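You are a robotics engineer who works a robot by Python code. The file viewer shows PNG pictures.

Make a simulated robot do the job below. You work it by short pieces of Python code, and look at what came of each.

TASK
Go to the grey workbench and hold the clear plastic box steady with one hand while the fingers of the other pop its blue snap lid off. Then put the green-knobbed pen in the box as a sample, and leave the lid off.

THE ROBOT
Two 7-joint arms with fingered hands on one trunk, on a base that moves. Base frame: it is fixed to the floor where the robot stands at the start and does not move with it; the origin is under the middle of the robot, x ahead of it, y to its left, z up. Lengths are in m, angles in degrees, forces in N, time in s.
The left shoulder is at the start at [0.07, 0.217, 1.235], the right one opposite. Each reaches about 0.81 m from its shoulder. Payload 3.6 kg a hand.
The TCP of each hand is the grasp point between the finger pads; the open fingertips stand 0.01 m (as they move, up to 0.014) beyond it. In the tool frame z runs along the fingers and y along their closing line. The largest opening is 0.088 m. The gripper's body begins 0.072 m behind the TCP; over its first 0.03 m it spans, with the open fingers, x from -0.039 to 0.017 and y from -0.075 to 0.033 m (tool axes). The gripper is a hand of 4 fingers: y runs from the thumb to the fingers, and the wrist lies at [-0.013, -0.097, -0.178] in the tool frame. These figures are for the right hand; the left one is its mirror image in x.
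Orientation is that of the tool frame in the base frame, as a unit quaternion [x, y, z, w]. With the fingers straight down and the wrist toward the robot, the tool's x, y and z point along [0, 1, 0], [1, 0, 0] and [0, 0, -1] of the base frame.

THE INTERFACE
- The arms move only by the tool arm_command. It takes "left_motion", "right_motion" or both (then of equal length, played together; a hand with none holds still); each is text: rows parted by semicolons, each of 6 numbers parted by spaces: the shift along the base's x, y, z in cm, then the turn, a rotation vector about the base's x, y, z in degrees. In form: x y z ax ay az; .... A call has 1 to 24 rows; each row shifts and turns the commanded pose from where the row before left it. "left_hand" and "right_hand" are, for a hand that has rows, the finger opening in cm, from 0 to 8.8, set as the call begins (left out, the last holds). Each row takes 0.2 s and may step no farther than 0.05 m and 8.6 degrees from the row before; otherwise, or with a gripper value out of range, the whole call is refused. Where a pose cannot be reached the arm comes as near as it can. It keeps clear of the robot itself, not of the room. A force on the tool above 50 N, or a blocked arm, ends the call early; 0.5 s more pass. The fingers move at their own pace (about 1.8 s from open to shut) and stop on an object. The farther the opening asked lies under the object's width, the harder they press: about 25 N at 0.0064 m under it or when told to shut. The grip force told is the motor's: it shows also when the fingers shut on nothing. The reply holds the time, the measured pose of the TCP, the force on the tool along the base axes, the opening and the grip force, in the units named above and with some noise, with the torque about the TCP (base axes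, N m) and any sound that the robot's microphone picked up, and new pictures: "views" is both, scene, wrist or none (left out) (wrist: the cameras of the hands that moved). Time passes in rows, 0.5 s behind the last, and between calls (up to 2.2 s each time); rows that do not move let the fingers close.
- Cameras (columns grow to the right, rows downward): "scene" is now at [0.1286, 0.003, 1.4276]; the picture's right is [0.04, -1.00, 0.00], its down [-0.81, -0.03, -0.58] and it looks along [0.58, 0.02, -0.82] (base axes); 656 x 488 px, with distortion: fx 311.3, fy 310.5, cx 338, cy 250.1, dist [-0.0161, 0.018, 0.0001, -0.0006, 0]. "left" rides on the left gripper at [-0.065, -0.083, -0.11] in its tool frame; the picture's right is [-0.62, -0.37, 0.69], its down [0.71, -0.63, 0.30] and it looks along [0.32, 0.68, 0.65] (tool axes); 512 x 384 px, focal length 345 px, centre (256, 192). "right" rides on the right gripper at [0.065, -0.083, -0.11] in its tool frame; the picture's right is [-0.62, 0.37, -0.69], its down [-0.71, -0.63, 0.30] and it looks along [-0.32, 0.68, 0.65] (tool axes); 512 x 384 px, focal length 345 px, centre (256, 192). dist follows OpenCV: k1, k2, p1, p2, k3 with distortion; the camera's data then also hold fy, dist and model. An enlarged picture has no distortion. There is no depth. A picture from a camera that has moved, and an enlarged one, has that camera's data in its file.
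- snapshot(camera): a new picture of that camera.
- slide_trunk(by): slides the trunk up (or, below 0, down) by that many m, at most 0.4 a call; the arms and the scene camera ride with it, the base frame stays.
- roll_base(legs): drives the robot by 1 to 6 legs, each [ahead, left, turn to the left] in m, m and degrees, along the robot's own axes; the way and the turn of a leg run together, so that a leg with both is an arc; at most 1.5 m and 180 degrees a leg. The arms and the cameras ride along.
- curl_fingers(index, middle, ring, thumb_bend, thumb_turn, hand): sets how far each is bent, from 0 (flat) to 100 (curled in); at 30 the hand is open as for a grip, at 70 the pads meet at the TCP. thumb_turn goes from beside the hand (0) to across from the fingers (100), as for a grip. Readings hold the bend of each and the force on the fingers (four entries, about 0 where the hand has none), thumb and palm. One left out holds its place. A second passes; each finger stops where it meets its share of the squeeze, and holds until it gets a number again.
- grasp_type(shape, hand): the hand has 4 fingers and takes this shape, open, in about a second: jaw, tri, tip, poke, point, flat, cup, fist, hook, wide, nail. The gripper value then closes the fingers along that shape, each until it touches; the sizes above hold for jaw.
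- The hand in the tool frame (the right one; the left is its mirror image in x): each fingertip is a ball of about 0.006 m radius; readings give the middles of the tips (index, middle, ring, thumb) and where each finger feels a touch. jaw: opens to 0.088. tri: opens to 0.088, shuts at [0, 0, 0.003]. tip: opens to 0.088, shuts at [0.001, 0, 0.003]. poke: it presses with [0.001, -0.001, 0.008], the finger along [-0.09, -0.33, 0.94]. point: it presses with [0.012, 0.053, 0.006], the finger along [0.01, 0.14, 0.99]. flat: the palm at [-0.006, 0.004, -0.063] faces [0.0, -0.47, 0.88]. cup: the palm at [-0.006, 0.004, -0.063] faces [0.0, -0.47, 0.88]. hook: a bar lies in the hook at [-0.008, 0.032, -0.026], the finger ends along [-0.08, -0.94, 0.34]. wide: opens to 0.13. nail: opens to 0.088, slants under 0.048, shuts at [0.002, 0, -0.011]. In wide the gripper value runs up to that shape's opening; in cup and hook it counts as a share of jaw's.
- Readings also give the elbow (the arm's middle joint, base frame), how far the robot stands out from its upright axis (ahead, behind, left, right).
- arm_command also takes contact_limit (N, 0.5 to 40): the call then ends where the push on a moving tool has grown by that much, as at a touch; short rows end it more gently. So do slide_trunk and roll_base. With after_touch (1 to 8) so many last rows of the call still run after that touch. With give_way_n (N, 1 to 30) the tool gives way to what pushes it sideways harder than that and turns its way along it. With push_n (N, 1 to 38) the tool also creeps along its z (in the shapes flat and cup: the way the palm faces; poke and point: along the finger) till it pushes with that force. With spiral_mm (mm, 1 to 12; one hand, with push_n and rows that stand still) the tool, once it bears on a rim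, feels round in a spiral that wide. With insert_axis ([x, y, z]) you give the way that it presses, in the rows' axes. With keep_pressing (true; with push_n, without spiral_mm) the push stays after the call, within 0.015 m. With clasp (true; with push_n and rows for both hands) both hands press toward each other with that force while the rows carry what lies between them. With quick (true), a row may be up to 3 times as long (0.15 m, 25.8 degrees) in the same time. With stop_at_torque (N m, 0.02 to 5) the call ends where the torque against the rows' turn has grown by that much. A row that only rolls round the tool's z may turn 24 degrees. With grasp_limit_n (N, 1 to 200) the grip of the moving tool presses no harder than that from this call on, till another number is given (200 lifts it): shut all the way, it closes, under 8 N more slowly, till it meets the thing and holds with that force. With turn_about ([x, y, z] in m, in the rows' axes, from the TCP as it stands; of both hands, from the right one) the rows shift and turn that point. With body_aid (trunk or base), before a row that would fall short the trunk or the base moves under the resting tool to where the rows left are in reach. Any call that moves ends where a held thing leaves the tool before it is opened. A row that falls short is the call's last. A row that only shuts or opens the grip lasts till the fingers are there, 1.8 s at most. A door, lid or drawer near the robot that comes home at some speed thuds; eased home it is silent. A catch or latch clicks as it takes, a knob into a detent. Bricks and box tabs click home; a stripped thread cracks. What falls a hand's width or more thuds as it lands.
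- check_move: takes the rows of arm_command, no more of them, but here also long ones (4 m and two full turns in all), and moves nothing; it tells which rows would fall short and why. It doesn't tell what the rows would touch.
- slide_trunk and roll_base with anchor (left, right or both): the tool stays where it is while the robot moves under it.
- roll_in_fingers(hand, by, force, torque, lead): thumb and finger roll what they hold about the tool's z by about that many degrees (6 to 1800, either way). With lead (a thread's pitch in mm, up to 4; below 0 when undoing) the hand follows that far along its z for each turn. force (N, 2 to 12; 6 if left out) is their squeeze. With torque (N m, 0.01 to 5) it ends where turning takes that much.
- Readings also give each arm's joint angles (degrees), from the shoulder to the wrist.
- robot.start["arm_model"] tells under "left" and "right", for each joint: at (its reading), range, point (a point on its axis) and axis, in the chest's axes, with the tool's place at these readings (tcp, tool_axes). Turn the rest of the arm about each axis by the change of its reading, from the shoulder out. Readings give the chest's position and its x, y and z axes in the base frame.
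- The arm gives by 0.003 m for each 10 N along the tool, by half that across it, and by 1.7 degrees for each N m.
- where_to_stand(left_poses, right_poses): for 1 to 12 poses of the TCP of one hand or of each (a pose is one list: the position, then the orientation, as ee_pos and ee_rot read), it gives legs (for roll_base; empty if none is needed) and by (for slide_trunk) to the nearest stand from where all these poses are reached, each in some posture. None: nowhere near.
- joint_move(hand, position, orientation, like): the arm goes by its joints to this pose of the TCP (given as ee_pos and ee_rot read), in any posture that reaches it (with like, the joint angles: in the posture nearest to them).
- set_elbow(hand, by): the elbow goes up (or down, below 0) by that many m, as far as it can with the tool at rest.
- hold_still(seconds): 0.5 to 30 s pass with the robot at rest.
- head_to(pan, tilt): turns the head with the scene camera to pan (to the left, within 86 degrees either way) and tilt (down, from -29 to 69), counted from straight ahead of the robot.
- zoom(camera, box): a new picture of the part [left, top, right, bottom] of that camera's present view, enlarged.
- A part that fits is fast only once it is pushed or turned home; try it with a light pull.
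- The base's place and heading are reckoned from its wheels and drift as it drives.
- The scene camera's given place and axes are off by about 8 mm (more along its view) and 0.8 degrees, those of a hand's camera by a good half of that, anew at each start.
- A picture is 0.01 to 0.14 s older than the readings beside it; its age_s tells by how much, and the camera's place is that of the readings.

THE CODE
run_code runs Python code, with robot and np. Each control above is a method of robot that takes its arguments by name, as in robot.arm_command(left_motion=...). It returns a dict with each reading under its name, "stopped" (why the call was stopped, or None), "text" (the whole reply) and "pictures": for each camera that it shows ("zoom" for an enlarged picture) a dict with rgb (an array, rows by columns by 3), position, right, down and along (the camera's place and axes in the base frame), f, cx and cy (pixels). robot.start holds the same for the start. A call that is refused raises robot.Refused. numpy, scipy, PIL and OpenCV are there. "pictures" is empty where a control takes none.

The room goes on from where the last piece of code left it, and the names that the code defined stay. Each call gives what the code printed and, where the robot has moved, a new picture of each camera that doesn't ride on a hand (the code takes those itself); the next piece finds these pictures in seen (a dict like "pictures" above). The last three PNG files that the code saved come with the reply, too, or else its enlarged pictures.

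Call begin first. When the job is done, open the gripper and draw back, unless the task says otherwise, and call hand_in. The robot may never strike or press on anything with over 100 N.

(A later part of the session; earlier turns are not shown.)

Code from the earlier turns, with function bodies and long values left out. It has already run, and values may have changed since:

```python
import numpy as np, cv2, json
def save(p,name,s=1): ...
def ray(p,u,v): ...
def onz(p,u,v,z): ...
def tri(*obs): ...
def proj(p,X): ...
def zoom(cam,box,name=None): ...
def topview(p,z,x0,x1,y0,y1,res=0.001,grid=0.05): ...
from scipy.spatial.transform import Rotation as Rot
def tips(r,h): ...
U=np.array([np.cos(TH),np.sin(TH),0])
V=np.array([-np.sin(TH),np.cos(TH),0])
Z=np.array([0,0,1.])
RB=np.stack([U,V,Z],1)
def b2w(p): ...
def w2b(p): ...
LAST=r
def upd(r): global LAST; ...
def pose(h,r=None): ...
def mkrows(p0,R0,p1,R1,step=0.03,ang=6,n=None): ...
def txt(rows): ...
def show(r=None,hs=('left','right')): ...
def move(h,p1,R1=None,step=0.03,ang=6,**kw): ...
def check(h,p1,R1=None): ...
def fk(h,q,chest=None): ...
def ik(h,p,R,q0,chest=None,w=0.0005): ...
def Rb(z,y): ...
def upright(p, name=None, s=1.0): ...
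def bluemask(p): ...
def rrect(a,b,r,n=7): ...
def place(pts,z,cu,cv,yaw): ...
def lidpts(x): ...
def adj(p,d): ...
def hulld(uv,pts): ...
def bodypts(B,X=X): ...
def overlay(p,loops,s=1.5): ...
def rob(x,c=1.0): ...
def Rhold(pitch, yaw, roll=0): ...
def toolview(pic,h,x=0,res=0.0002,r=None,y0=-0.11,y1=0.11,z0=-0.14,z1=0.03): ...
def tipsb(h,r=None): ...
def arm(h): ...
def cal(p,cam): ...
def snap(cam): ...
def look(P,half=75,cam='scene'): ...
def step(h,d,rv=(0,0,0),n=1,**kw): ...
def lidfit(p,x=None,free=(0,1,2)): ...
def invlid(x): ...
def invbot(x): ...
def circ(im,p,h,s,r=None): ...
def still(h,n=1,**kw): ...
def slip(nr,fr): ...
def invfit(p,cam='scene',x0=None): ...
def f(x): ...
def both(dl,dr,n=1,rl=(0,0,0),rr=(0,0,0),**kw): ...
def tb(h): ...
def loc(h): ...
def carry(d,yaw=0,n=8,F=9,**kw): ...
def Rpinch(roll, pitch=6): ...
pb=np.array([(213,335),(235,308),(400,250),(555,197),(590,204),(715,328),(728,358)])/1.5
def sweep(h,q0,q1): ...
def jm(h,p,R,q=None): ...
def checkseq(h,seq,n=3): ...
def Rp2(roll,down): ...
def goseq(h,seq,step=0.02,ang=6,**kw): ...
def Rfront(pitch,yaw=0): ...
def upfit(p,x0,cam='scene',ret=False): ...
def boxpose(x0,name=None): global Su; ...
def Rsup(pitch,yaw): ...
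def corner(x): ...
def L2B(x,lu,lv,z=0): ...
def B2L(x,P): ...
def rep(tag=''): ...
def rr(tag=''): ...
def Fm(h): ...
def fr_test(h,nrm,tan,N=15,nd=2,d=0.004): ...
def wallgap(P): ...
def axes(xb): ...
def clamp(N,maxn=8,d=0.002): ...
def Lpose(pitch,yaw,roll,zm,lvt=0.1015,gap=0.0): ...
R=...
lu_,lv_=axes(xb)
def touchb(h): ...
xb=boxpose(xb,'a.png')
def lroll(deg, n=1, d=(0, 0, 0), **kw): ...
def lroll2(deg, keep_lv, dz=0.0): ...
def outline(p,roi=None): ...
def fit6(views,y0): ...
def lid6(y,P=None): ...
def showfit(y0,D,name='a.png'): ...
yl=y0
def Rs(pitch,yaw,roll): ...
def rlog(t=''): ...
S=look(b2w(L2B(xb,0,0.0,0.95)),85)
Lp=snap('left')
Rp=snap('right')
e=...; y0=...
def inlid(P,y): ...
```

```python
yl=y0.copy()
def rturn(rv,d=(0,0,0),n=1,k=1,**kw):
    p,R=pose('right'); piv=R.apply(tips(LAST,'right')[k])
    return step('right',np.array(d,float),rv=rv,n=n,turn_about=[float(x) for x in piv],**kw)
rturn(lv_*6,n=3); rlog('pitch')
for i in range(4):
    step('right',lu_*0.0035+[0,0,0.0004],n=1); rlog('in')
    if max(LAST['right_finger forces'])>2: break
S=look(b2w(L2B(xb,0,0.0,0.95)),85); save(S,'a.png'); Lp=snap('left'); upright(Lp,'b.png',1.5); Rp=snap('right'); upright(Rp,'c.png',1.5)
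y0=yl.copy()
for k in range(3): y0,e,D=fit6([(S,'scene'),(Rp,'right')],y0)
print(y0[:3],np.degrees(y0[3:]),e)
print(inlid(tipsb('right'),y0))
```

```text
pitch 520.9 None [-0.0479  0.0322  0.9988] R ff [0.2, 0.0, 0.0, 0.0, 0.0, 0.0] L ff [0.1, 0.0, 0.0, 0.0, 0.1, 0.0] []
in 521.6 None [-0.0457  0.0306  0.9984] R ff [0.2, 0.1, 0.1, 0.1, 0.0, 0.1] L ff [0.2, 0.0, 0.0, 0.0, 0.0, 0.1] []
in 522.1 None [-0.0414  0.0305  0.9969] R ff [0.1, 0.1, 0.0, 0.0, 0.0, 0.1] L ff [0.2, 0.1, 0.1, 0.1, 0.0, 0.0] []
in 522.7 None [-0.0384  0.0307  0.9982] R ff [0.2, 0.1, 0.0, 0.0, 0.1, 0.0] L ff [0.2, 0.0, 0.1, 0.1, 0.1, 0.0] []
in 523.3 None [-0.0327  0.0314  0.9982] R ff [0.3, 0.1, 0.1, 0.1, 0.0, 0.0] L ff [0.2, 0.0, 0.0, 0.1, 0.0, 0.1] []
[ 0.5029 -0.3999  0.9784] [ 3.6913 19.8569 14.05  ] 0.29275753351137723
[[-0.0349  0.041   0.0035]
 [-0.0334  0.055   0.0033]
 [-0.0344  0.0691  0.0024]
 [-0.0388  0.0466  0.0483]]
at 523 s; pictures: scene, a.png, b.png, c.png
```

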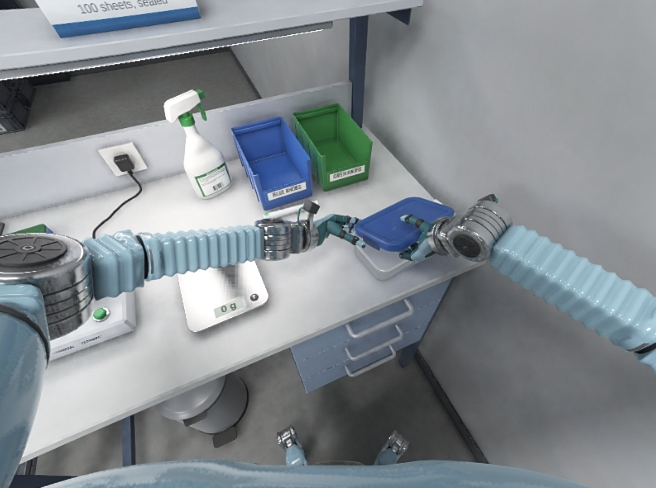

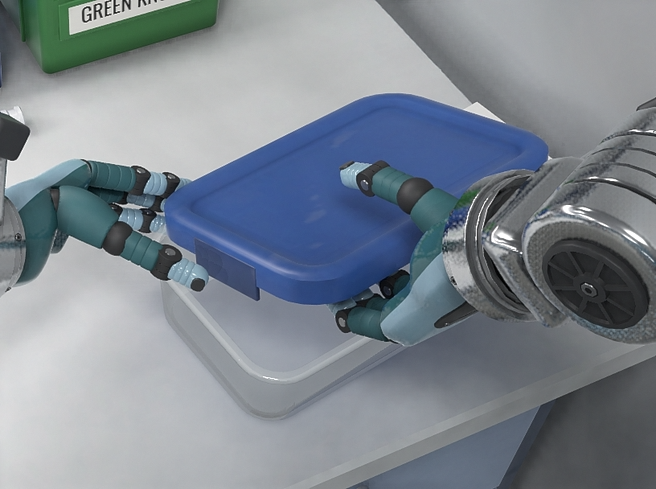

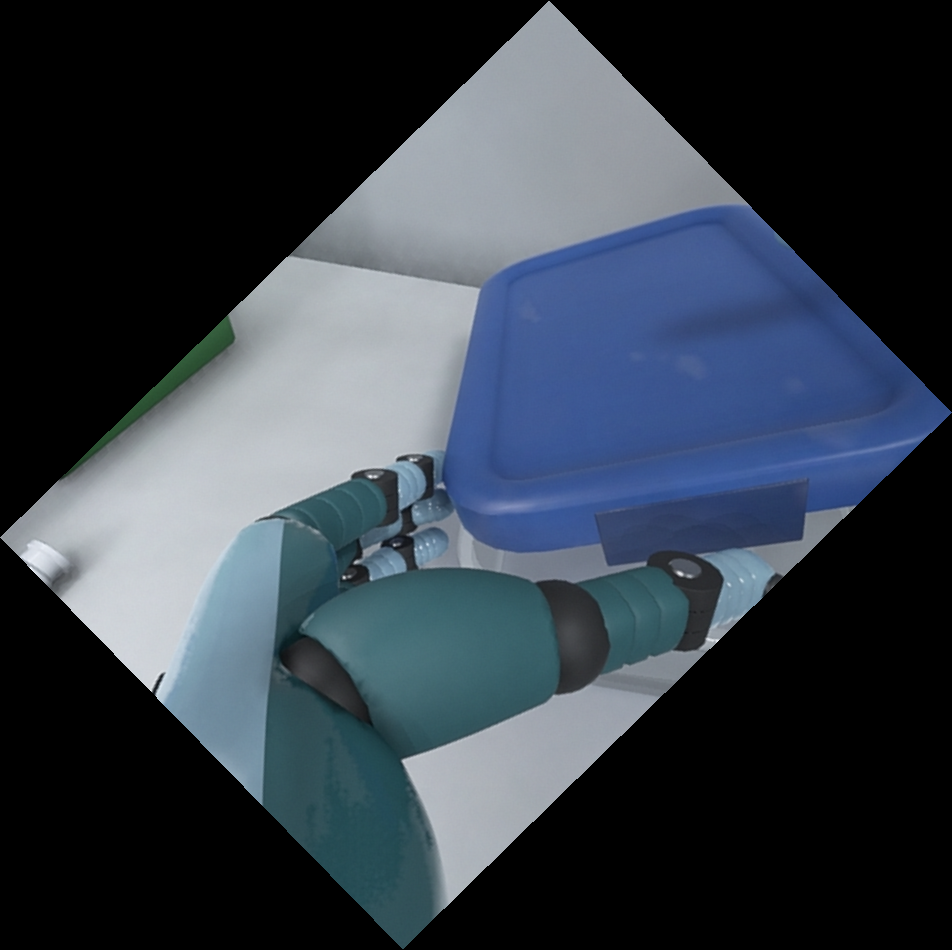

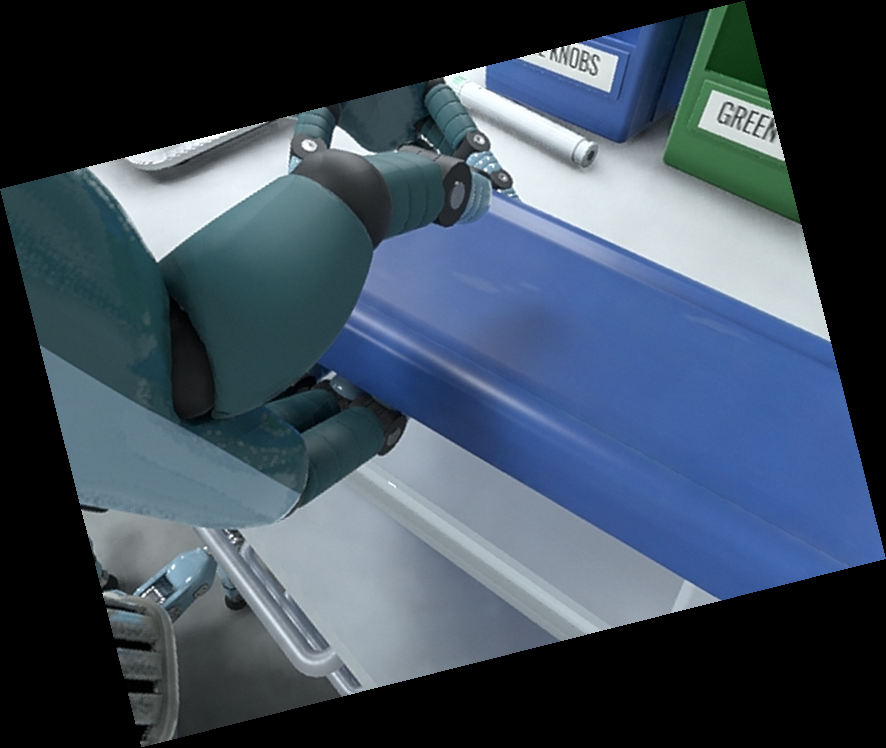

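```python
yl=y0.copy()
ty=w2b(pose('right')[1].apply([0,1,0]))
step('right',ty*0.005,n=2,right_hand=1.8); rlog('close1')
step('right',ty*0.005,n=2,right_hand=0.0,grasp_limit_n=12); rlog('close2')
still('right',5); rlog('wait'); show(hs=('right',)); print(LAST['right_fingertips'],LAST.get('right_touch'))
def lidnow(y0,cams=('scene','right'),name=None):
    global S,Rp
    S=look(b2w(y0[:3]),85); Rp=snap('right'); V_=[(S,'scene')]+([(Rp,'right')] if 'right' in cams else [])
    for k in range(3): y0,e,D=fit6(V_,y0)
    n=Rot.from_rotvec(y0[3:]).as_matrix()
    print('lid',y0[:3].round(4),'nose-down',round(-np.degrees(np.arcsin(n[2,0])),1),'left-up',round(np.degrees(np.arcsin(n[2,1])),1),'yaw',round(np.degrees(np.arctan2(-n[0,1],n[1,1])),1),'res',round(e,2),'zmin',round(lid6(y0)[:,2].min(),4))
    if name: showfit(y0,D,name)
    return y0
yl=lidnow(yl); save(S,'a.png'); upright(snap('left'),'b.png',1.5); upright(Rp,'c.png',1.5)
print(inlid(tipsb('right'),yl))
```

```text
close1 524.1 None [-0.0331  0.0315  0.9995] R ff [0.2, 0.1, 0.0, 0.1, 0.0, 0.0] L ff [0.0, 0.0, 0.0, 0.0, 0.0, 0.0] []
close2 525.0 None [-0.0352  0.0304  1.0028] R ff [3.4, 0.8, 0.2, 0.0, 4.0, 0.1] L ff [0.1, 0.0, 0.0, 0.0, 0.0, 0.0] [[-0.035, 0.0171, 1.0045], [-0.0335, 0.0301, 1.0073], None, [-0.0371, 0.0196, 1.01]]
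wait 526.2 None [-0.0341  0.0305  1.0041] R ff [5.5, 1.8, 0.8, 0.1, 7.8, 0.0] L ff [0.0, 0.0, 0.0, 0.0, 0.1, 0.0] [[-0.0339, 0.0162, 1.0057], [-0.0334, 0.0284, 1.0089], [-0.0344, 0.044, 1.0123], [-0.0357, 0.0205, 1.0093]]
right tcp_b [ 0.4599 -0.3659  1.0117] F_b [0.4 0.4 0.1] T_b [0.03 0.02 0.01] open 0.0067 grip 12.3 ff [5.5, 1.8, 0.8, 0.1, 7.8, 0.0] bend [69.0, 69.0, 70.0, 68.0, 100.0]
    elbow_b [ 0.0026 -0.468   1.1695] q [37.6, 53.2, -55.2, 107.7, 51.4, -50.5, -160.5]
    left_mean force [0.28, 0.03, 0.06]
    right_mean force [0.35, 0.1, -0.08]
    right_touch [[0.0049, 0.0052, 0.0028], [-0.0075, 0.0028, 0.0024], [-0.0232, 0.0009, 0.0005], [0.0004, 0.0024, 0.0001]]
    right joints allow a turn about the tool's z of [220.0, -150.0]
[[0.0056, 0.0088, 0.0034], [-0.0092, 0.0078, 0.0029], [-0.0238, 0.0058, -0.0005], [0.0009, -0.0031, 0.0]] [[0.0049, 0.0052, 0.0028], [-0.0075, 0.0028, 0.0024], [-0.0232, 0.0009, 0.0005], [0.0004, 0.0024, 0.0001]]
lid [ 0.5079 -0.3962  0.9792] nose-down 11.3 left-up 14.0 yaw 15.3 res 1.03 zmin 0.9439
[[-0.0399  0.0412  0.0053]
 [-0.0374  0.0558  0.0043]
 [-0.0378  0.0709  0.0043]
 [-0.0419  0.048   0.0165]]
at 526 s; pictures: scene, a.png, b.png, c.png
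```

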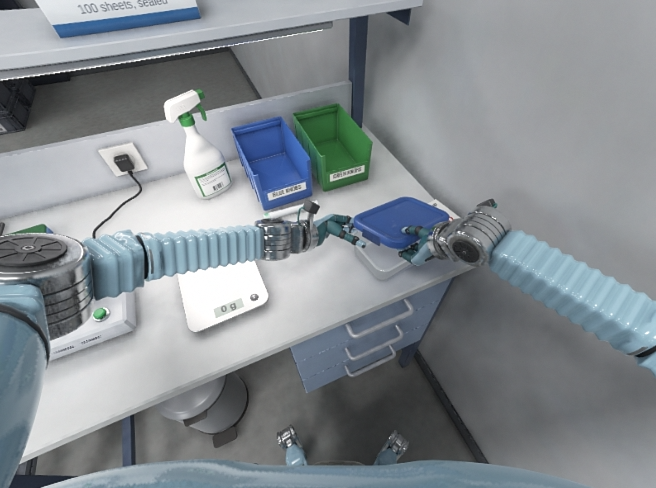

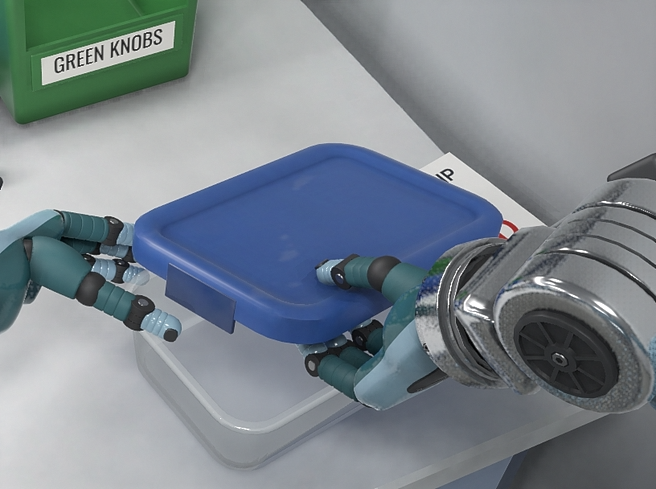

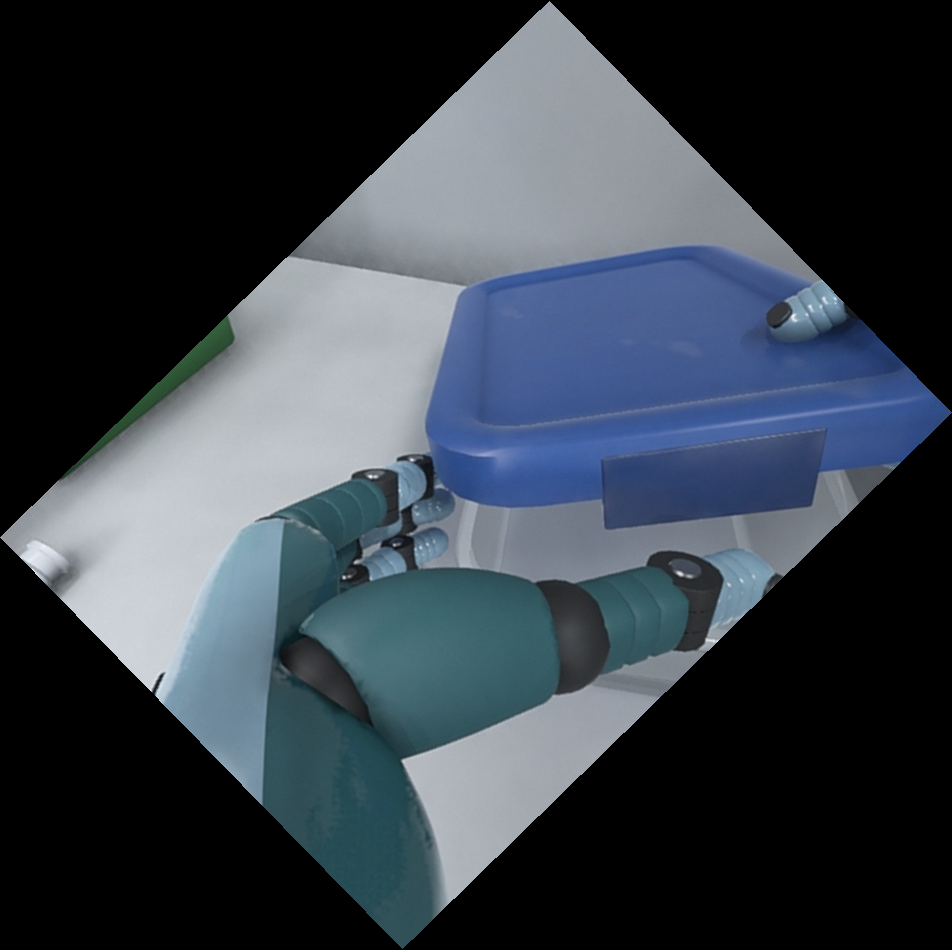

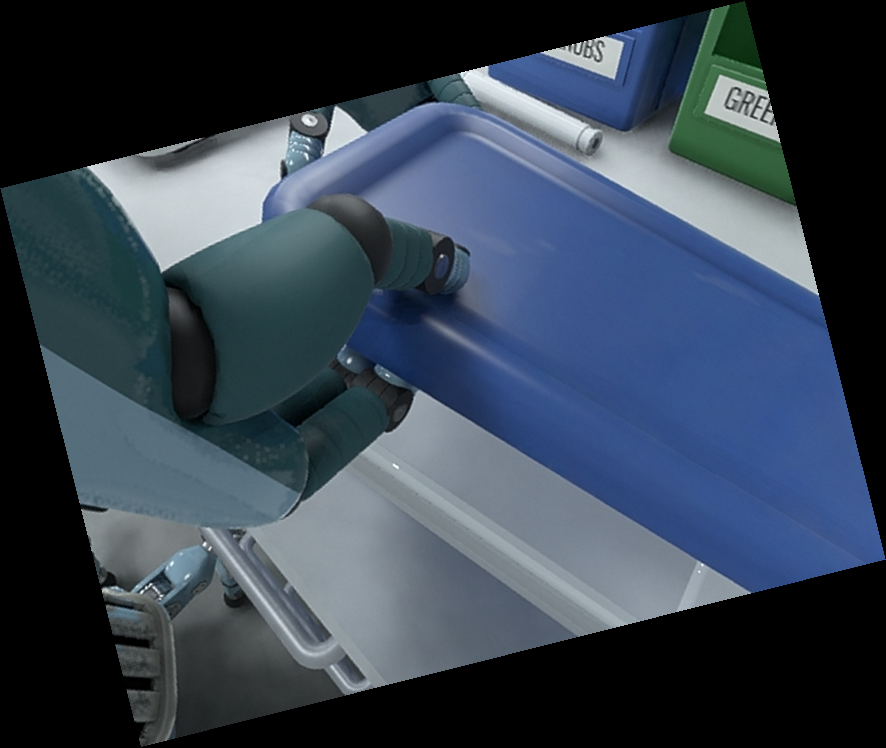

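```python
rturn(-lu_*8-lv_*4,d=[0,0,0.015],n=6); rlog('lift')
y0=yl.copy(); y0[2]+=0.02; y0[3]-=0.12; y0[4]-=0.06
yl=lidnow(y0); save(S,'a.png'); upright(snap('left'),'b.png',1.5); upright(Rp,'c.png',1.5)
print(inlid(tipsb('right'),yl)); show(hs=('right',))
```

```text
lift 527.7 None [-0.033   0.0299  1.0201] R ff [7.0, 1.6, 0.4, 0.0, 8.6, 0.1] L ff [0.0, 0.0, 0.0, 0.0, 0.0, 0.0] [[-0.0337, 0.0156, 1.0226], [-0.0325, 0.0292, 1.0253], [-0.0348, 0.0428, 1.0273], [-0.0362, 0.0207, 1.0267]]
lid [ 0.5076 -0.3988  0.9984] nose-down 11.3 left-up 11.5 yaw 14.7 res 0.44 zmin 0.9672
[[-0.0387  0.0428  0.0043]
 [-0.0358  0.0559  0.0036]
 [-0.0363  0.0703  0.0025]
 [-0.0414  0.0494  0.0154]]
right tcp_b [ 0.4596 -0.3654  1.028 ] F_b [-0.6 -0.5 -1.2] T_b [-0.01  0.06  0.  ] open 0.0055 grip 11.9 ff [7.0, 1.6, 0.4, 0.0, 8.6, 0.1] bend [68.0, 70.0, 71.0, 68.0, 100.0]
    elbow_b [-0.0053 -0.469   1.1692] q [36.5, 54.1, -55.6, 112.3, 38.7, -50.8, -155.1]
    right_touch [[0.0052, 0.0054, 0.0029], [-0.0082, 0.0016, 0.0031], [-0.0215, -0.0008, -0.0001], [0.0005, 0.0014, -0.0005]]
    right joints allow a turn about the tool's z of [220.0, -140.0]
at 528 s; pictures: scene, a.png, b.png, c.png
```

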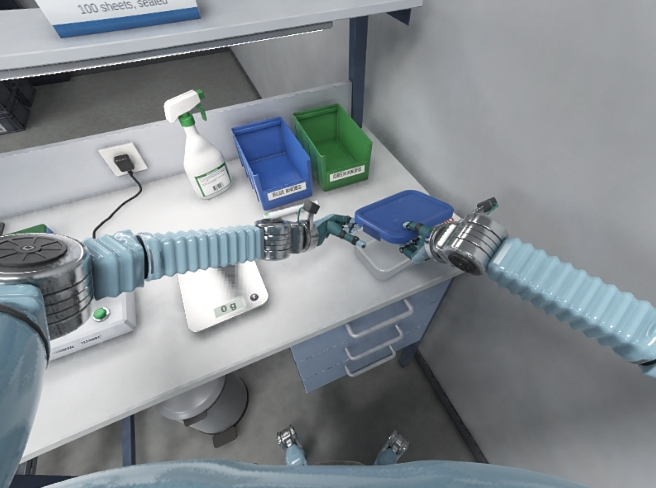

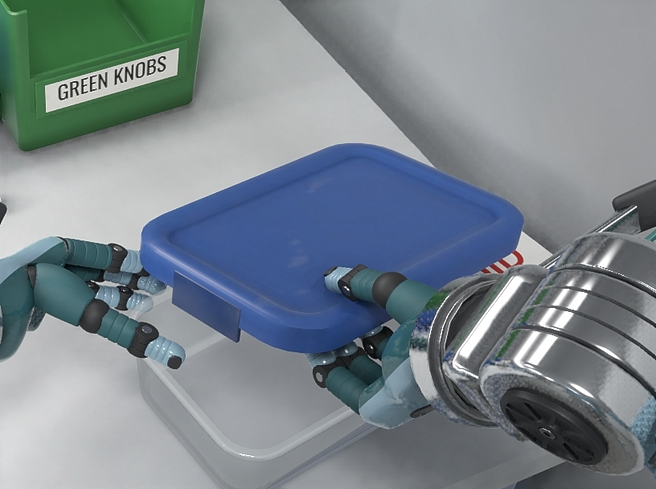

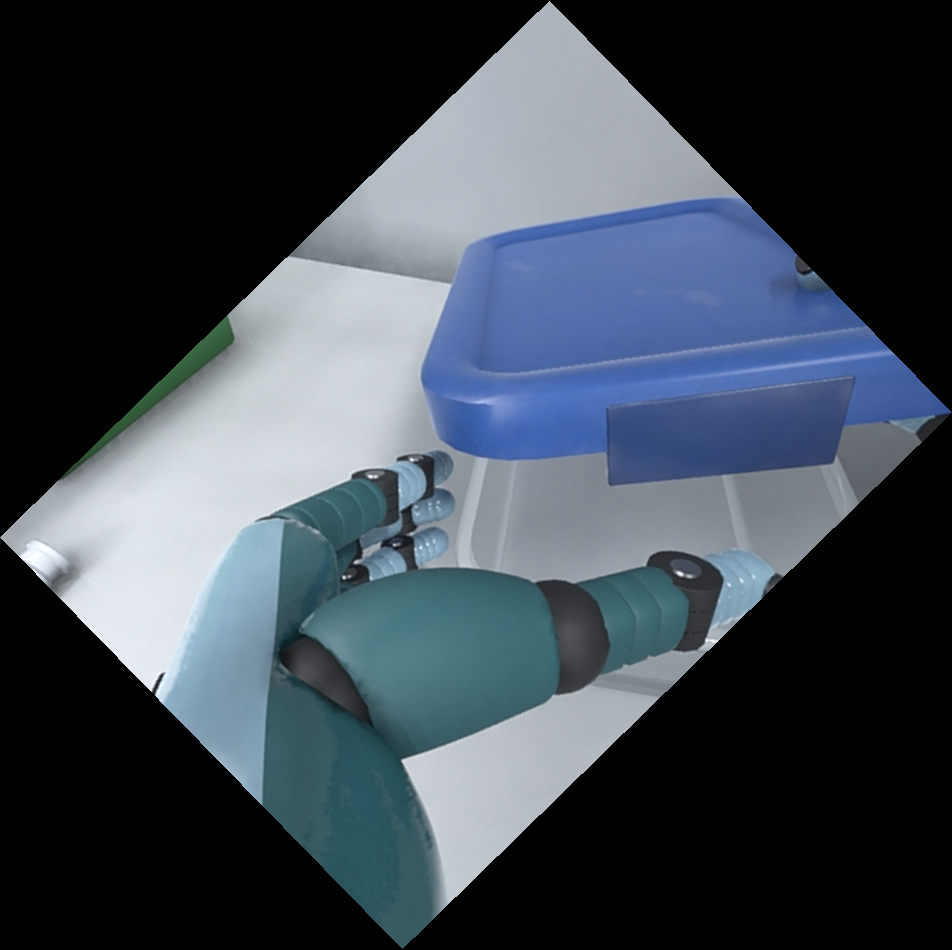

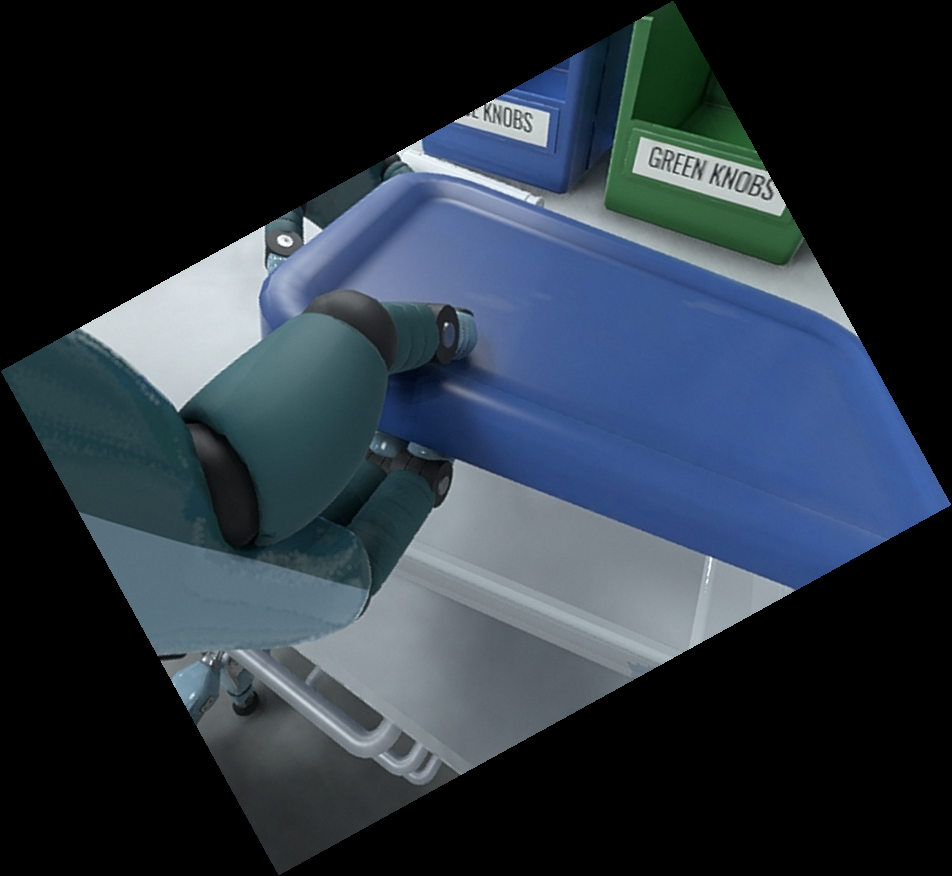

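```python
step('left',lu_*0.008+lv_*0.03,n=4)
rturn(-lu_*7-lv_*4,d=[0,0,0.015],n=5); rlog('lift')
p=tb('left'); Rl=pose('left')[1]
seq=[(p+[0,0.05,0.03],Rl),(np.array([0.50,-0.15,1.08]),Rhold(15,3)),(np.array([0.46,0.03,1.12]),Rhold(30,15))]
print(checkseq('left',seq))
goseq('left',seq,step=0.025,ang=6); show()
y0=yl.copy(); y0[2]+=0.02; y0[3]-=0.12; y0[4]-=0.06
yl=lidnow(y0); print(inlid(tipsb('right'),yl))
S2=look(b2w([0.5,-0.2,0.9]),150); save(S2,'a.png')
```

```text
lift 530.4 None [-0.0346  0.031   1.0347] R ff [7.8, 1.6, 0.6, 0.1, 9.4, 0.1] L ff [0.0, 0.0, 0.0, 0.0, 0.0, 0.0] [[-0.0341, 0.0162, 1.0401], [-0.0341, 0.0319, 1.039], [-0.0332, 0.046, 1.0387], [-0.0362, 0.0229, 1.0427]]
left hand would fall short: row 8, 9 (row 8: joint 4, 7 at its end (1 is at the shoulder); short by 0.004 m and 0.0 degrees; the last pose is in reach with the trunk moved by 0.1 m; with body_aid the robot looks for a place from which the rows are in reach)
left fingertips at the last pose, as now bent (base frame): [[0.447, 0.247, 1.123], [0.444, 0.253, 1.111], [0.439, 0.261, 1.1], [0.369, 0.187, 1.12]]
left tcp_b [ 0.4765 -0.0326  1.1047] F_b [ 0.2  0.1 -1. ] T_b [ 0.03 -0.01  0.02] open 0.0875 grip 0.0 ff [0.1, 0.0, 0.0, 0.0, 0.0, 0.1] bend [30.0, 30.0, 30.0, 30.0, 97.0]
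    elbow_b [0.2926 0.4082 1.2847] q [0.3, 89.1, -34.6, 143.6, -20.7, -40.8, 171.2]
right tcp_b [ 0.4603 -0.3638  1.0431] F_b [ 0.2 -0.1 -0.1] T_b [-0.    0.02  0.  ] open 0.005 grip 12.3 ff [7.6, 1.5, 0.3, 0.1, 8.7, 0.1] bend [69.0, 69.0, 69.0, 72.0, 100.0]
    elbow_b [-0.0085 -0.4673  1.1696] q [34.8, 54.8, -55.6, 115.8, 27.2, -50.6, -151.2]
    left hand out of reach, approached as far as the arm can row 15 (row 15: joint 4, 7 at its end (1 is at the shoulder); short by 0.018 m and 2.0 degrees)
    right_touch [[0.005, 0.0055, 0.0028], [-0.0093, 0.0033, 0.0028], None, [-0.0002, 0.0013, -0.0001]]
    left joints allow a turn about the tool's z of [30.0, 0.0]
lid [ 0.5078 -0.4024  1.026 ] nose-down 8.1 left-up 0.8 yaw 13.9 res 0.51 zmin 1.015
[[-0.0362  0.0437  0.0027]
 [-0.0338  0.0557  0.0022]
 [-0.0333  0.0711  0.0024]
 [-0.0376  0.0495  0.0145]]
at 534 s; pictures: scene, a.png
```

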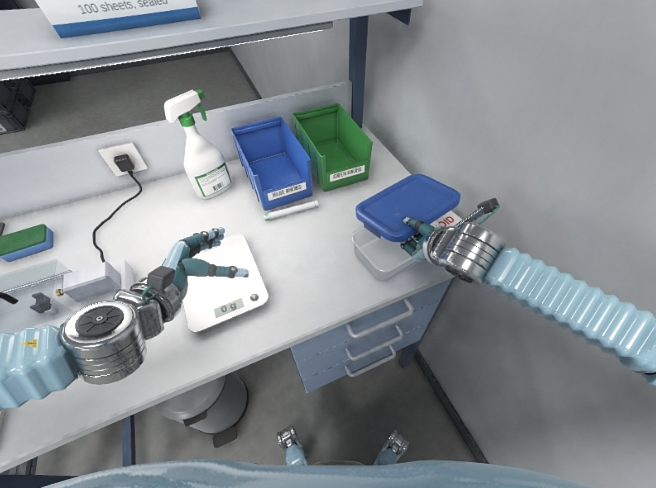

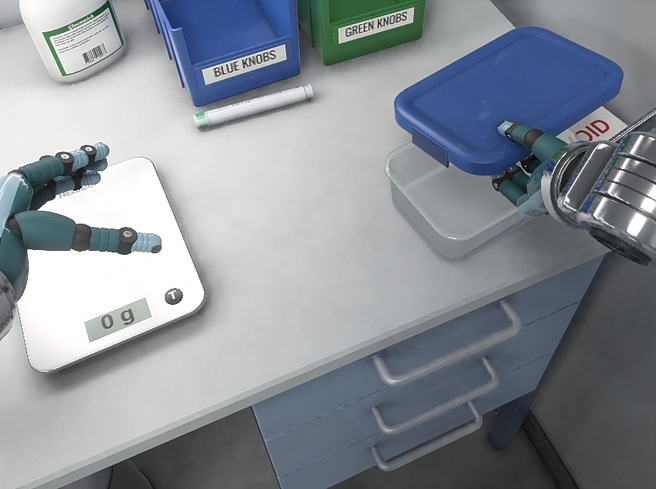

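```python
c=cal(S2,'scene')
for nm,uv,z in [('scale FR corner',(198,312),0.915),('scale right edge',(204,290),0.915),('scale BR',(152,163),0.92),('scale front',(100,352),0.915),('bench edge',(300,374),0.903),('bench edge2',(100,466),0.903),('box rim BL',(386,160),0.964),('box rim FL',(440,235),0.964),('box bottom FL',(447,258),0.903),('box bottom BL',(392,200),0.903)]:
    print(nm,w2b(np.ravel(onz(c,uv,z))))
p,R=pose('right'); pb=w2b(p); Rb_=Rot.from_matrix(RB.T)*R
Rl=Rot.from_rotvec(yl[3:]); REL=(Rl.inv().apply(pb-yl[:3]),Rl.inv()*Rb_)
def hand_for_lid(c,yaw,down=0,leftup=0):
    Rl=Rot.from_rotvec(Z*yaw,degrees=True)*Rot.from_rotvec([0,down,0],degrees=True)*Rot.from_rotvec([leftup,0,0],degrees=True)
    return np.array(c)+Rl.apply(REL[0]),Rot.from_matrix(RB)*Rl*REL[1]
for yaw in (0,7,14):
  for down in (0,6):
    seq=[hand_for_lid([0.45,-0.37,1.03],12,8),hand_for_lid([0.42,-0.25,1.02],yaw,8),hand_for_lid([0.415,-0.15,0.99],yaw,down),hand_for_lid([0.415,-0.15,0.912],yaw,down)]
    print(yaw,down,seq[-1][0],str(checkseq('right',seq))[:260])
```

```text
Traceback (most recent call last):
  File "code113", line 3, in <module>
    print(nm,w2b(np.ravel(onz(c,uv,z))))
                          ~~~^^^^^^^^
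TypeError: onz() missing 1 required positional argument: 'z'
at 534 s; pictures: none, as the robot has not moved
```

```python
for nm,uv,z in [('scale FR corner',(198,312),0.915),('scale right edge',(204,290),0.915),('scale BR',(152,163),0.92),('scale front',(100,352),0.915),('bench edge',(300,374),0.903),('bench edge2',(100,466),0.903),('box rim BL',(386,160),0.964),('box rim FL',(440,235),0.964),('box bottom FL',(447,258),0.903),('box bottom BL',(392,200),0.903)]:
    print(nm,w2b(np.ravel(onz(c,*uv,z))))
p,R=pose('right'); pb=w2b(p); Rb_=Rot.from_matrix(RB.T)*R
Rl=Rot.from_rotvec(yl[3:]); REL=(Rl.inv().apply(pb-yl[:3]),Rl.inv()*Rb_)
def hand_for_lid(c,yaw,down=0,leftup=0):
    Rl=Rot.from_rotvec(Z*yaw,degrees=True)*Rot.from_rotvec([0,down,0],degrees=True)*Rot.from_rotvec([leftup,0,0],degrees=True)
    return np.array(c)+Rl.apply(REL[0]),Rot.from_matrix(RB)*Rl*REL[1]
for yaw in (0,7,14):
  for down in (0,6):
    seq=[hand_for_lid([0.45,-0.37,1.03],12,8),hand_for_lid([0.42,-0.25,1.02],yaw,8),hand_for_lid([0.415,-0.15,0.99],yaw,down),hand_for_lid([0.415,-0.15,0.912],yaw,down)]
    print(yaw,down,seq[-1][0],str(checkseq('right',seq))[:260])
```

```text
scale FR corner [ 0.473  -0.0516  0.915 ]
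scale right edge [ 0.4941 -0.0639  0.915 ]
scale BR [ 0.6743 -0.0578  0.92  ]
scale front [0.4705 0.043  0.915 ]
bench edge [ 0.3785 -0.1193  0.903 ]
bench edge2 [0.3725 0.0662 0.903 ]
box rim BL [ 0.5346 -0.2821  0.964 ]
box rim FL [ 0.4274 -0.2874  0.964 ]
box bottom FL [ 0.4334 -0.3057  0.903 ]
box bottom BL [ 0.5257 -0.2875  0.903 ]
0 0 [ 0.3762 -0.1009  0.9231] every row is in reach
right fingertips at the last pose, as now bent (base frame): [[0.387, 0.06, 0.915], [0.384, 0.073, 0.915], [0.378, 0.087, 0.914], [0.384, 0.064, 0.926]]
0 6 [ 0.3776 -0.1009  0.9271] every row is in reach
right fingertips at the last pose, as now bent (base frame): [[0.388, 0.06, 0.919], [0.384, 0.073, 0.919], [0.379, 0.087, 0.918], [0.385, 0.065, 0.93]]
7 0 [ 0.3705 -0.106   0.9231] every row is in reach
right fingertips at the last pose, as now bent (base frame): [[0.385, 0.054, 0.915], [0.38, 0.066, 0.915], [0.373, 0.079, 0.914], [0.381, 0.058, 0.926]]
7 6 [ 0.3719 -0.1058  0.9271] every row is in reach
right fingertips at the last pose, as now bent (base frame): [[0.385, 0.054, 0.919], [0.38, 0.066, 0.919], [0.373, 0.08, 0.918], [0.382, 0.058, 0.93]]
14 0 [ 0.3655 -0.1117  0.9231] every row is in reach
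right fingertips at the last pose, as now bent (base frame): [[0.383, 0.047, 0.915], [0.377, 0.059, 0.915], [0.368, 0.071, 0.914], [0.379, 0.05, 0.926]]
14 6 [ 0.3668 -0.1114  0.9271] every row is in reach
right fingertips at the last pose, as now bent (base frame): [[0.384, 0.047, 0.919], [0.377, 0.059, 0.919], [0.368, 0.071, 0.918], [0.38, 0.051, 0.93]]
at 534 s; pictures: scene
```

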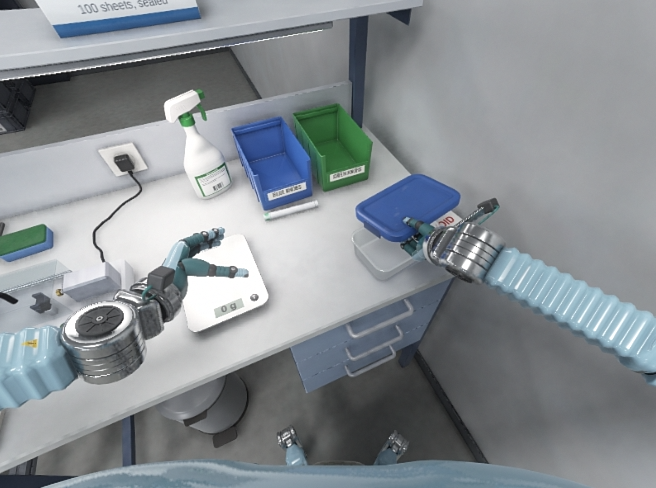

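```python
seq=[hand_for_lid([0.45,-0.37,1.03],12,7),hand_for_lid([0.42,-0.25,1.02],6,5),hand_for_lid([0.415,-0.166,1.005],2,2)]
goseq('right',seq,step=0.015,ang=3); rlog('carried'); show(hs=('right',))
yl=lidnow(np.array([0.415,-0.166,1.005,0,0.03,0.035]),name='b.png'); print(inlid(tipsb('right'),yl))
S2=look(b2w([0.45,-0.2,0.9]),150); save(S2,'a.png')
```

```text
carried 538.5 None [-0.084   0.2867  1.0083] R ff [8.1, 1.4, 0.6, 0.0, 9.9, 0.1] L ff [0.0, 0.0, 0.0, 0.1, 0.0, 0.0] [[-0.0892, 0.2713, 1.0142], [-0.0856, 0.2865, 1.0133], [-0.0829, 0.3, 1.0128], [-0.0902, 0.2796, 1.0167]]
right tcp_b [ 0.3737 -0.1161  1.018 ] F_b [-0.4  0.2 -0.6] T_b [0.03 0.07 0.  ] open 0.005 grip 11.5 ff [8.1, 1.4, 0.6, 0.0, 9.9, 0.1] bend [68.0, 69.0, 70.0, 69.0, 100.0]
    elbow_b [ 0.0205 -0.3283  1.0525] q [17.6, 20.6, -77.1, 122.1, -29.2, -86.2, -124.2]
    right_touch [[0.0066, 0.0051, 0.0029], [-0.0089, 0.0032, 0.0024], [-0.0225, 0.0011, 0.0015], [-0.0006, 0.0012, -0.0002]]
    right joints allow a turn about the tool's z of [180.0, -70.0]
lid [ 0.4185 -0.1662  1.003 ] nose-down 2.7 left-up -2.3 yaw 2.5 res 0.46 zmin 0.9962
[[-0.0408  0.0434  0.0083]
 [-0.0374  0.0597  0.006 ]
 [-0.0372  0.0734  0.006 ]
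 [-0.0432  0.0509  0.0181]]
at 539 s; pictures: scene, b.png, a.png
```

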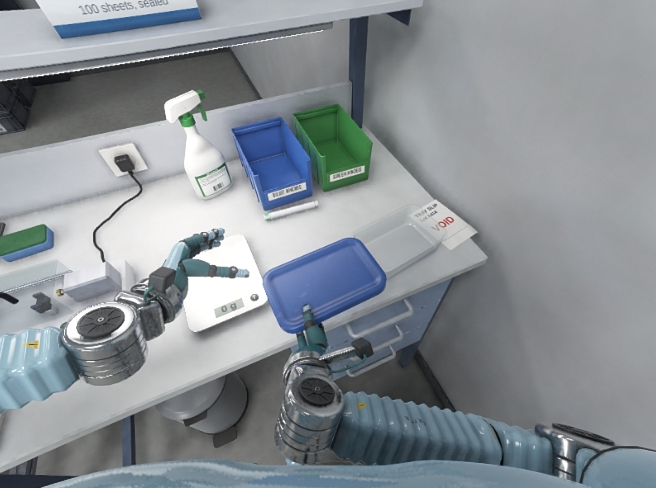

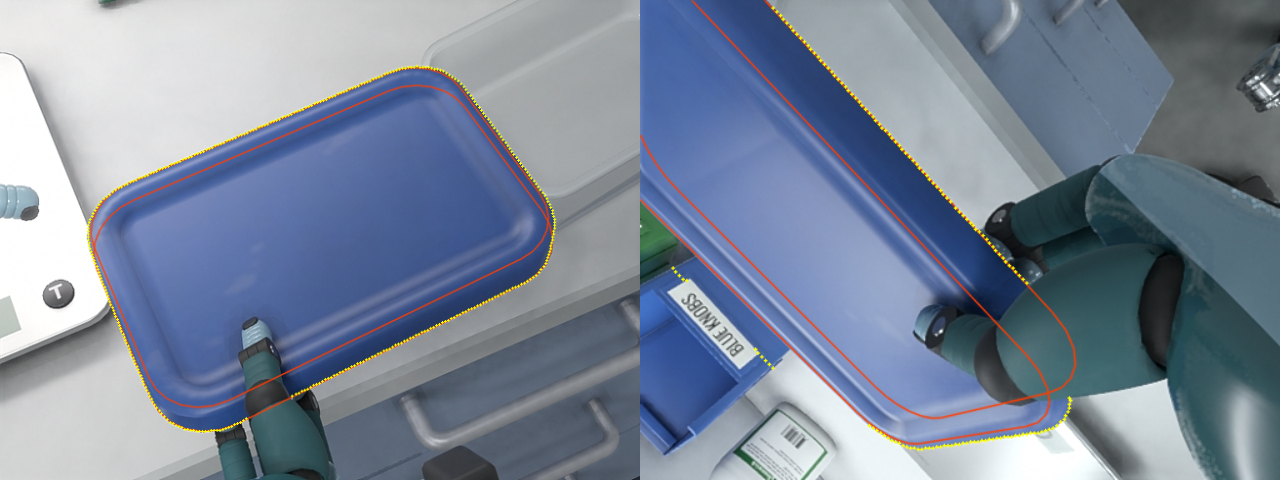

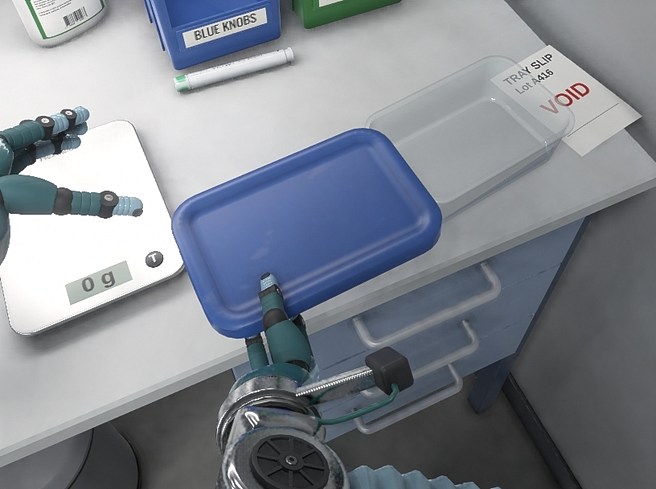

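```python
rturn(U*2-V*1.5,d=[0,0,-0.04],n=5)
step('right',[0,-0.003,-0.04],n=6); rlog('low'); show(hs=('right',))
y0=yl.copy(); y0[2]-=0.08; y0[1]-=0.003
yl=lidnow(y0); print(inlid(tipsb('right'),yl)); print(tipsb('right'))
save(S,'a.png'); upright(Rp,'c.png',1.5)
```

```text
low 541.4 None [-0.0857  0.2808  0.928 ] R ff [7.9, 1.8, 0.4, 0.0, 9.6, 0.1] L ff [0.0, 0.0, 0.1, 0.0, 0.0, 0.0] [[-0.0886, 0.2686, 0.932], [-0.085, 0.2805, 0.9317], [-0.0825, 0.2949, 0.9333], [-0.0903, 0.274, 0.9353]]
right tcp_b [ 0.3741 -0.1207  0.9361] F_b [-0.2  0.8  0.2] T_b [0.04 0.02 0.01] open 0.0049 grip 11.6 ff [7.9, 1.8, 0.4, 0.0, 9.6, 0.1] bend [69.0, 69.0, 70.0, 69.0, 100.0]
    elbow_b [ 0.0084 -0.3302  1.0493] q [15.0, 22.5, -79.3, 110.4, -33.5, -74.0, -113.1]
    right_touch [[0.0047, 0.0049, 0.0031], [-0.0076, 0.0034, 0.0035], [-0.0218, -0.0002, 0.0021], [0.0005, 0.0009, 0.0001]]
    right joints allow a turn about the tool's z of [160.0, -100.0]
lid [ 0.4171 -0.1697  0.9208] nose-down 2.0 left-up 2.7 yaw 2.9 res 0.53 zmin 0.914
[[-0.0389  0.0449  0.0038]
 [-0.0364  0.0578  0.0032]
 [-0.0351  0.0721  0.0027]
 [-0.0407  0.0514  0.0145]]
[[ 0.3761 -0.1271  0.928 ]
 [ 0.3779 -0.114   0.928 ]
 [ 0.3785 -0.0997  0.9281]
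 [ 0.3744 -0.1212  0.9391]]
at 541 s; pictures: scene, a.png, c.png
```

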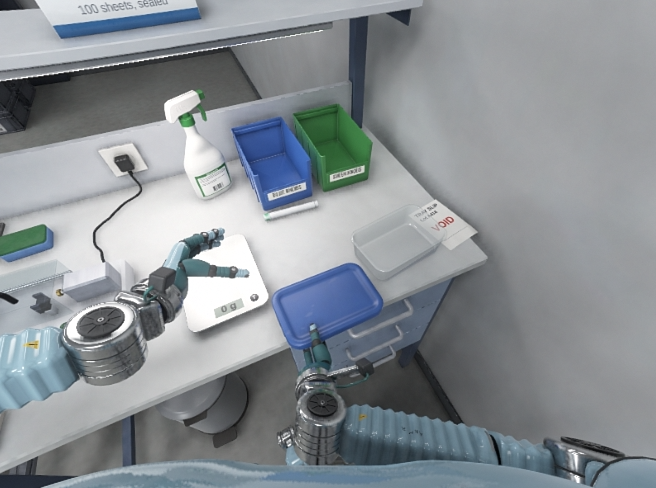

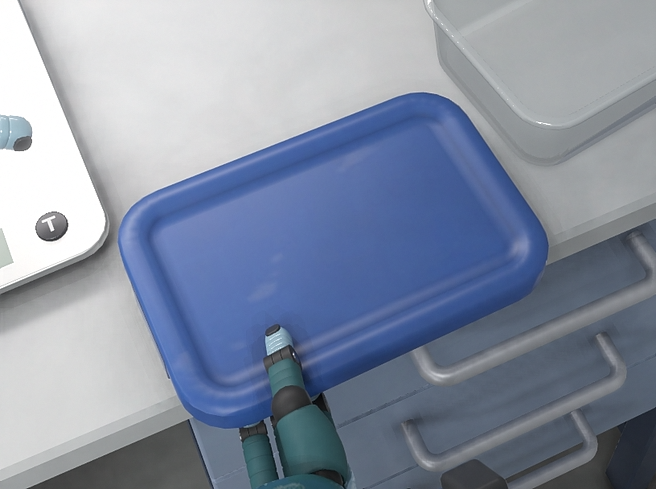

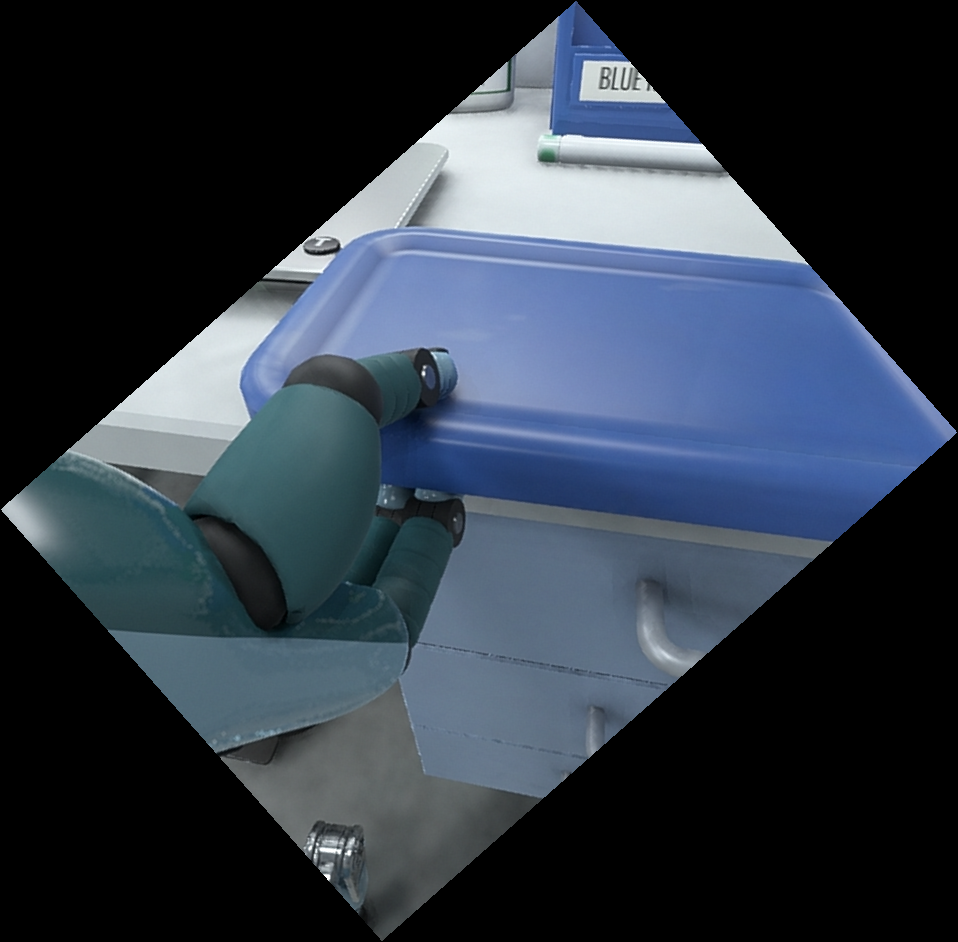

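```python
rturn(-U*1.5-V*1.0,d=[0.001,-0.005,-0.006],n=3)
def rl2(t=''): print(t,LAST['clock'],LAST.get('stopped'),tipsb('right')[1].round(4),'ff',LAST['right_finger forces'],'F',Fm('right').round(1),'open',LAST['right_opening'])
rl2()
for i in range(6):
    step('right',[0,0,-0.002]); still('right',2); rl2('down')
    ff=LAST['right_finger forces']
    if Fm('right')[2]>0.9 or tipsb('right')[1,2]<0.9115: break
y0=yl.copy(); y0[2]-=0.014; y0[1]-=0.005
yl=lidnow(y0); print(inlid(tipsb('right'),yl)); print(tipsb('right'))
save(S,'a.png'); upright(Rp,'c.png',1.5)
```

```text
542.3 None [ 0.378  -0.1198  0.9222] ff [7.9, 1.8, 0.4, 0.0, 9.6, 0.0] F [-1.  -0.3  0.1] open 0.0049
down 543.3 None [ 0.378  -0.1203  0.9208] ff [7.9, 1.7, 0.3, 0.0, 9.6, 0.0] F [-0.   0.3 -0.7] open 0.0049
down 544.4 None [ 0.3786 -0.1202  0.917 ] ff [7.9, 1.9, 0.3, 0.1, 9.7, 0.0] F [ 0.   0.1 -0.7] open 0.0049
down 545.8 None [ 0.3781 -0.1212  0.9171] ff [7.4, 1.3, 1.3, 0.0, 9.5, 0.0] F [-0.   0.1 -0.6] open 0.0044
down 546.9 None [ 0.378  -0.1203  0.9148] ff [7.7, 1.0, 0.3, 0.0, 11.1, 0.1] F [-0.3 -0.8  2.2] open 0.0044
lid [ 0.4194 -0.1747  0.9117] nose-down -2.3 left-up 0.5 yaw 3.9 res 0.55 zmin 0.9083
[[-0.0401  0.0442  0.0046]
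 [-0.0375  0.0571  0.0041]
 [-0.036   0.0714  0.0037]
 [-0.0409  0.0504  0.0154]]
[[ 0.3762 -0.1334  0.9151]
 [ 0.378  -0.1203  0.9148]
 [ 0.3785 -0.106   0.9147]
 [ 0.3746 -0.1274  0.926 ]]
at 547 s; pictures: scene, a.png, c.png
```

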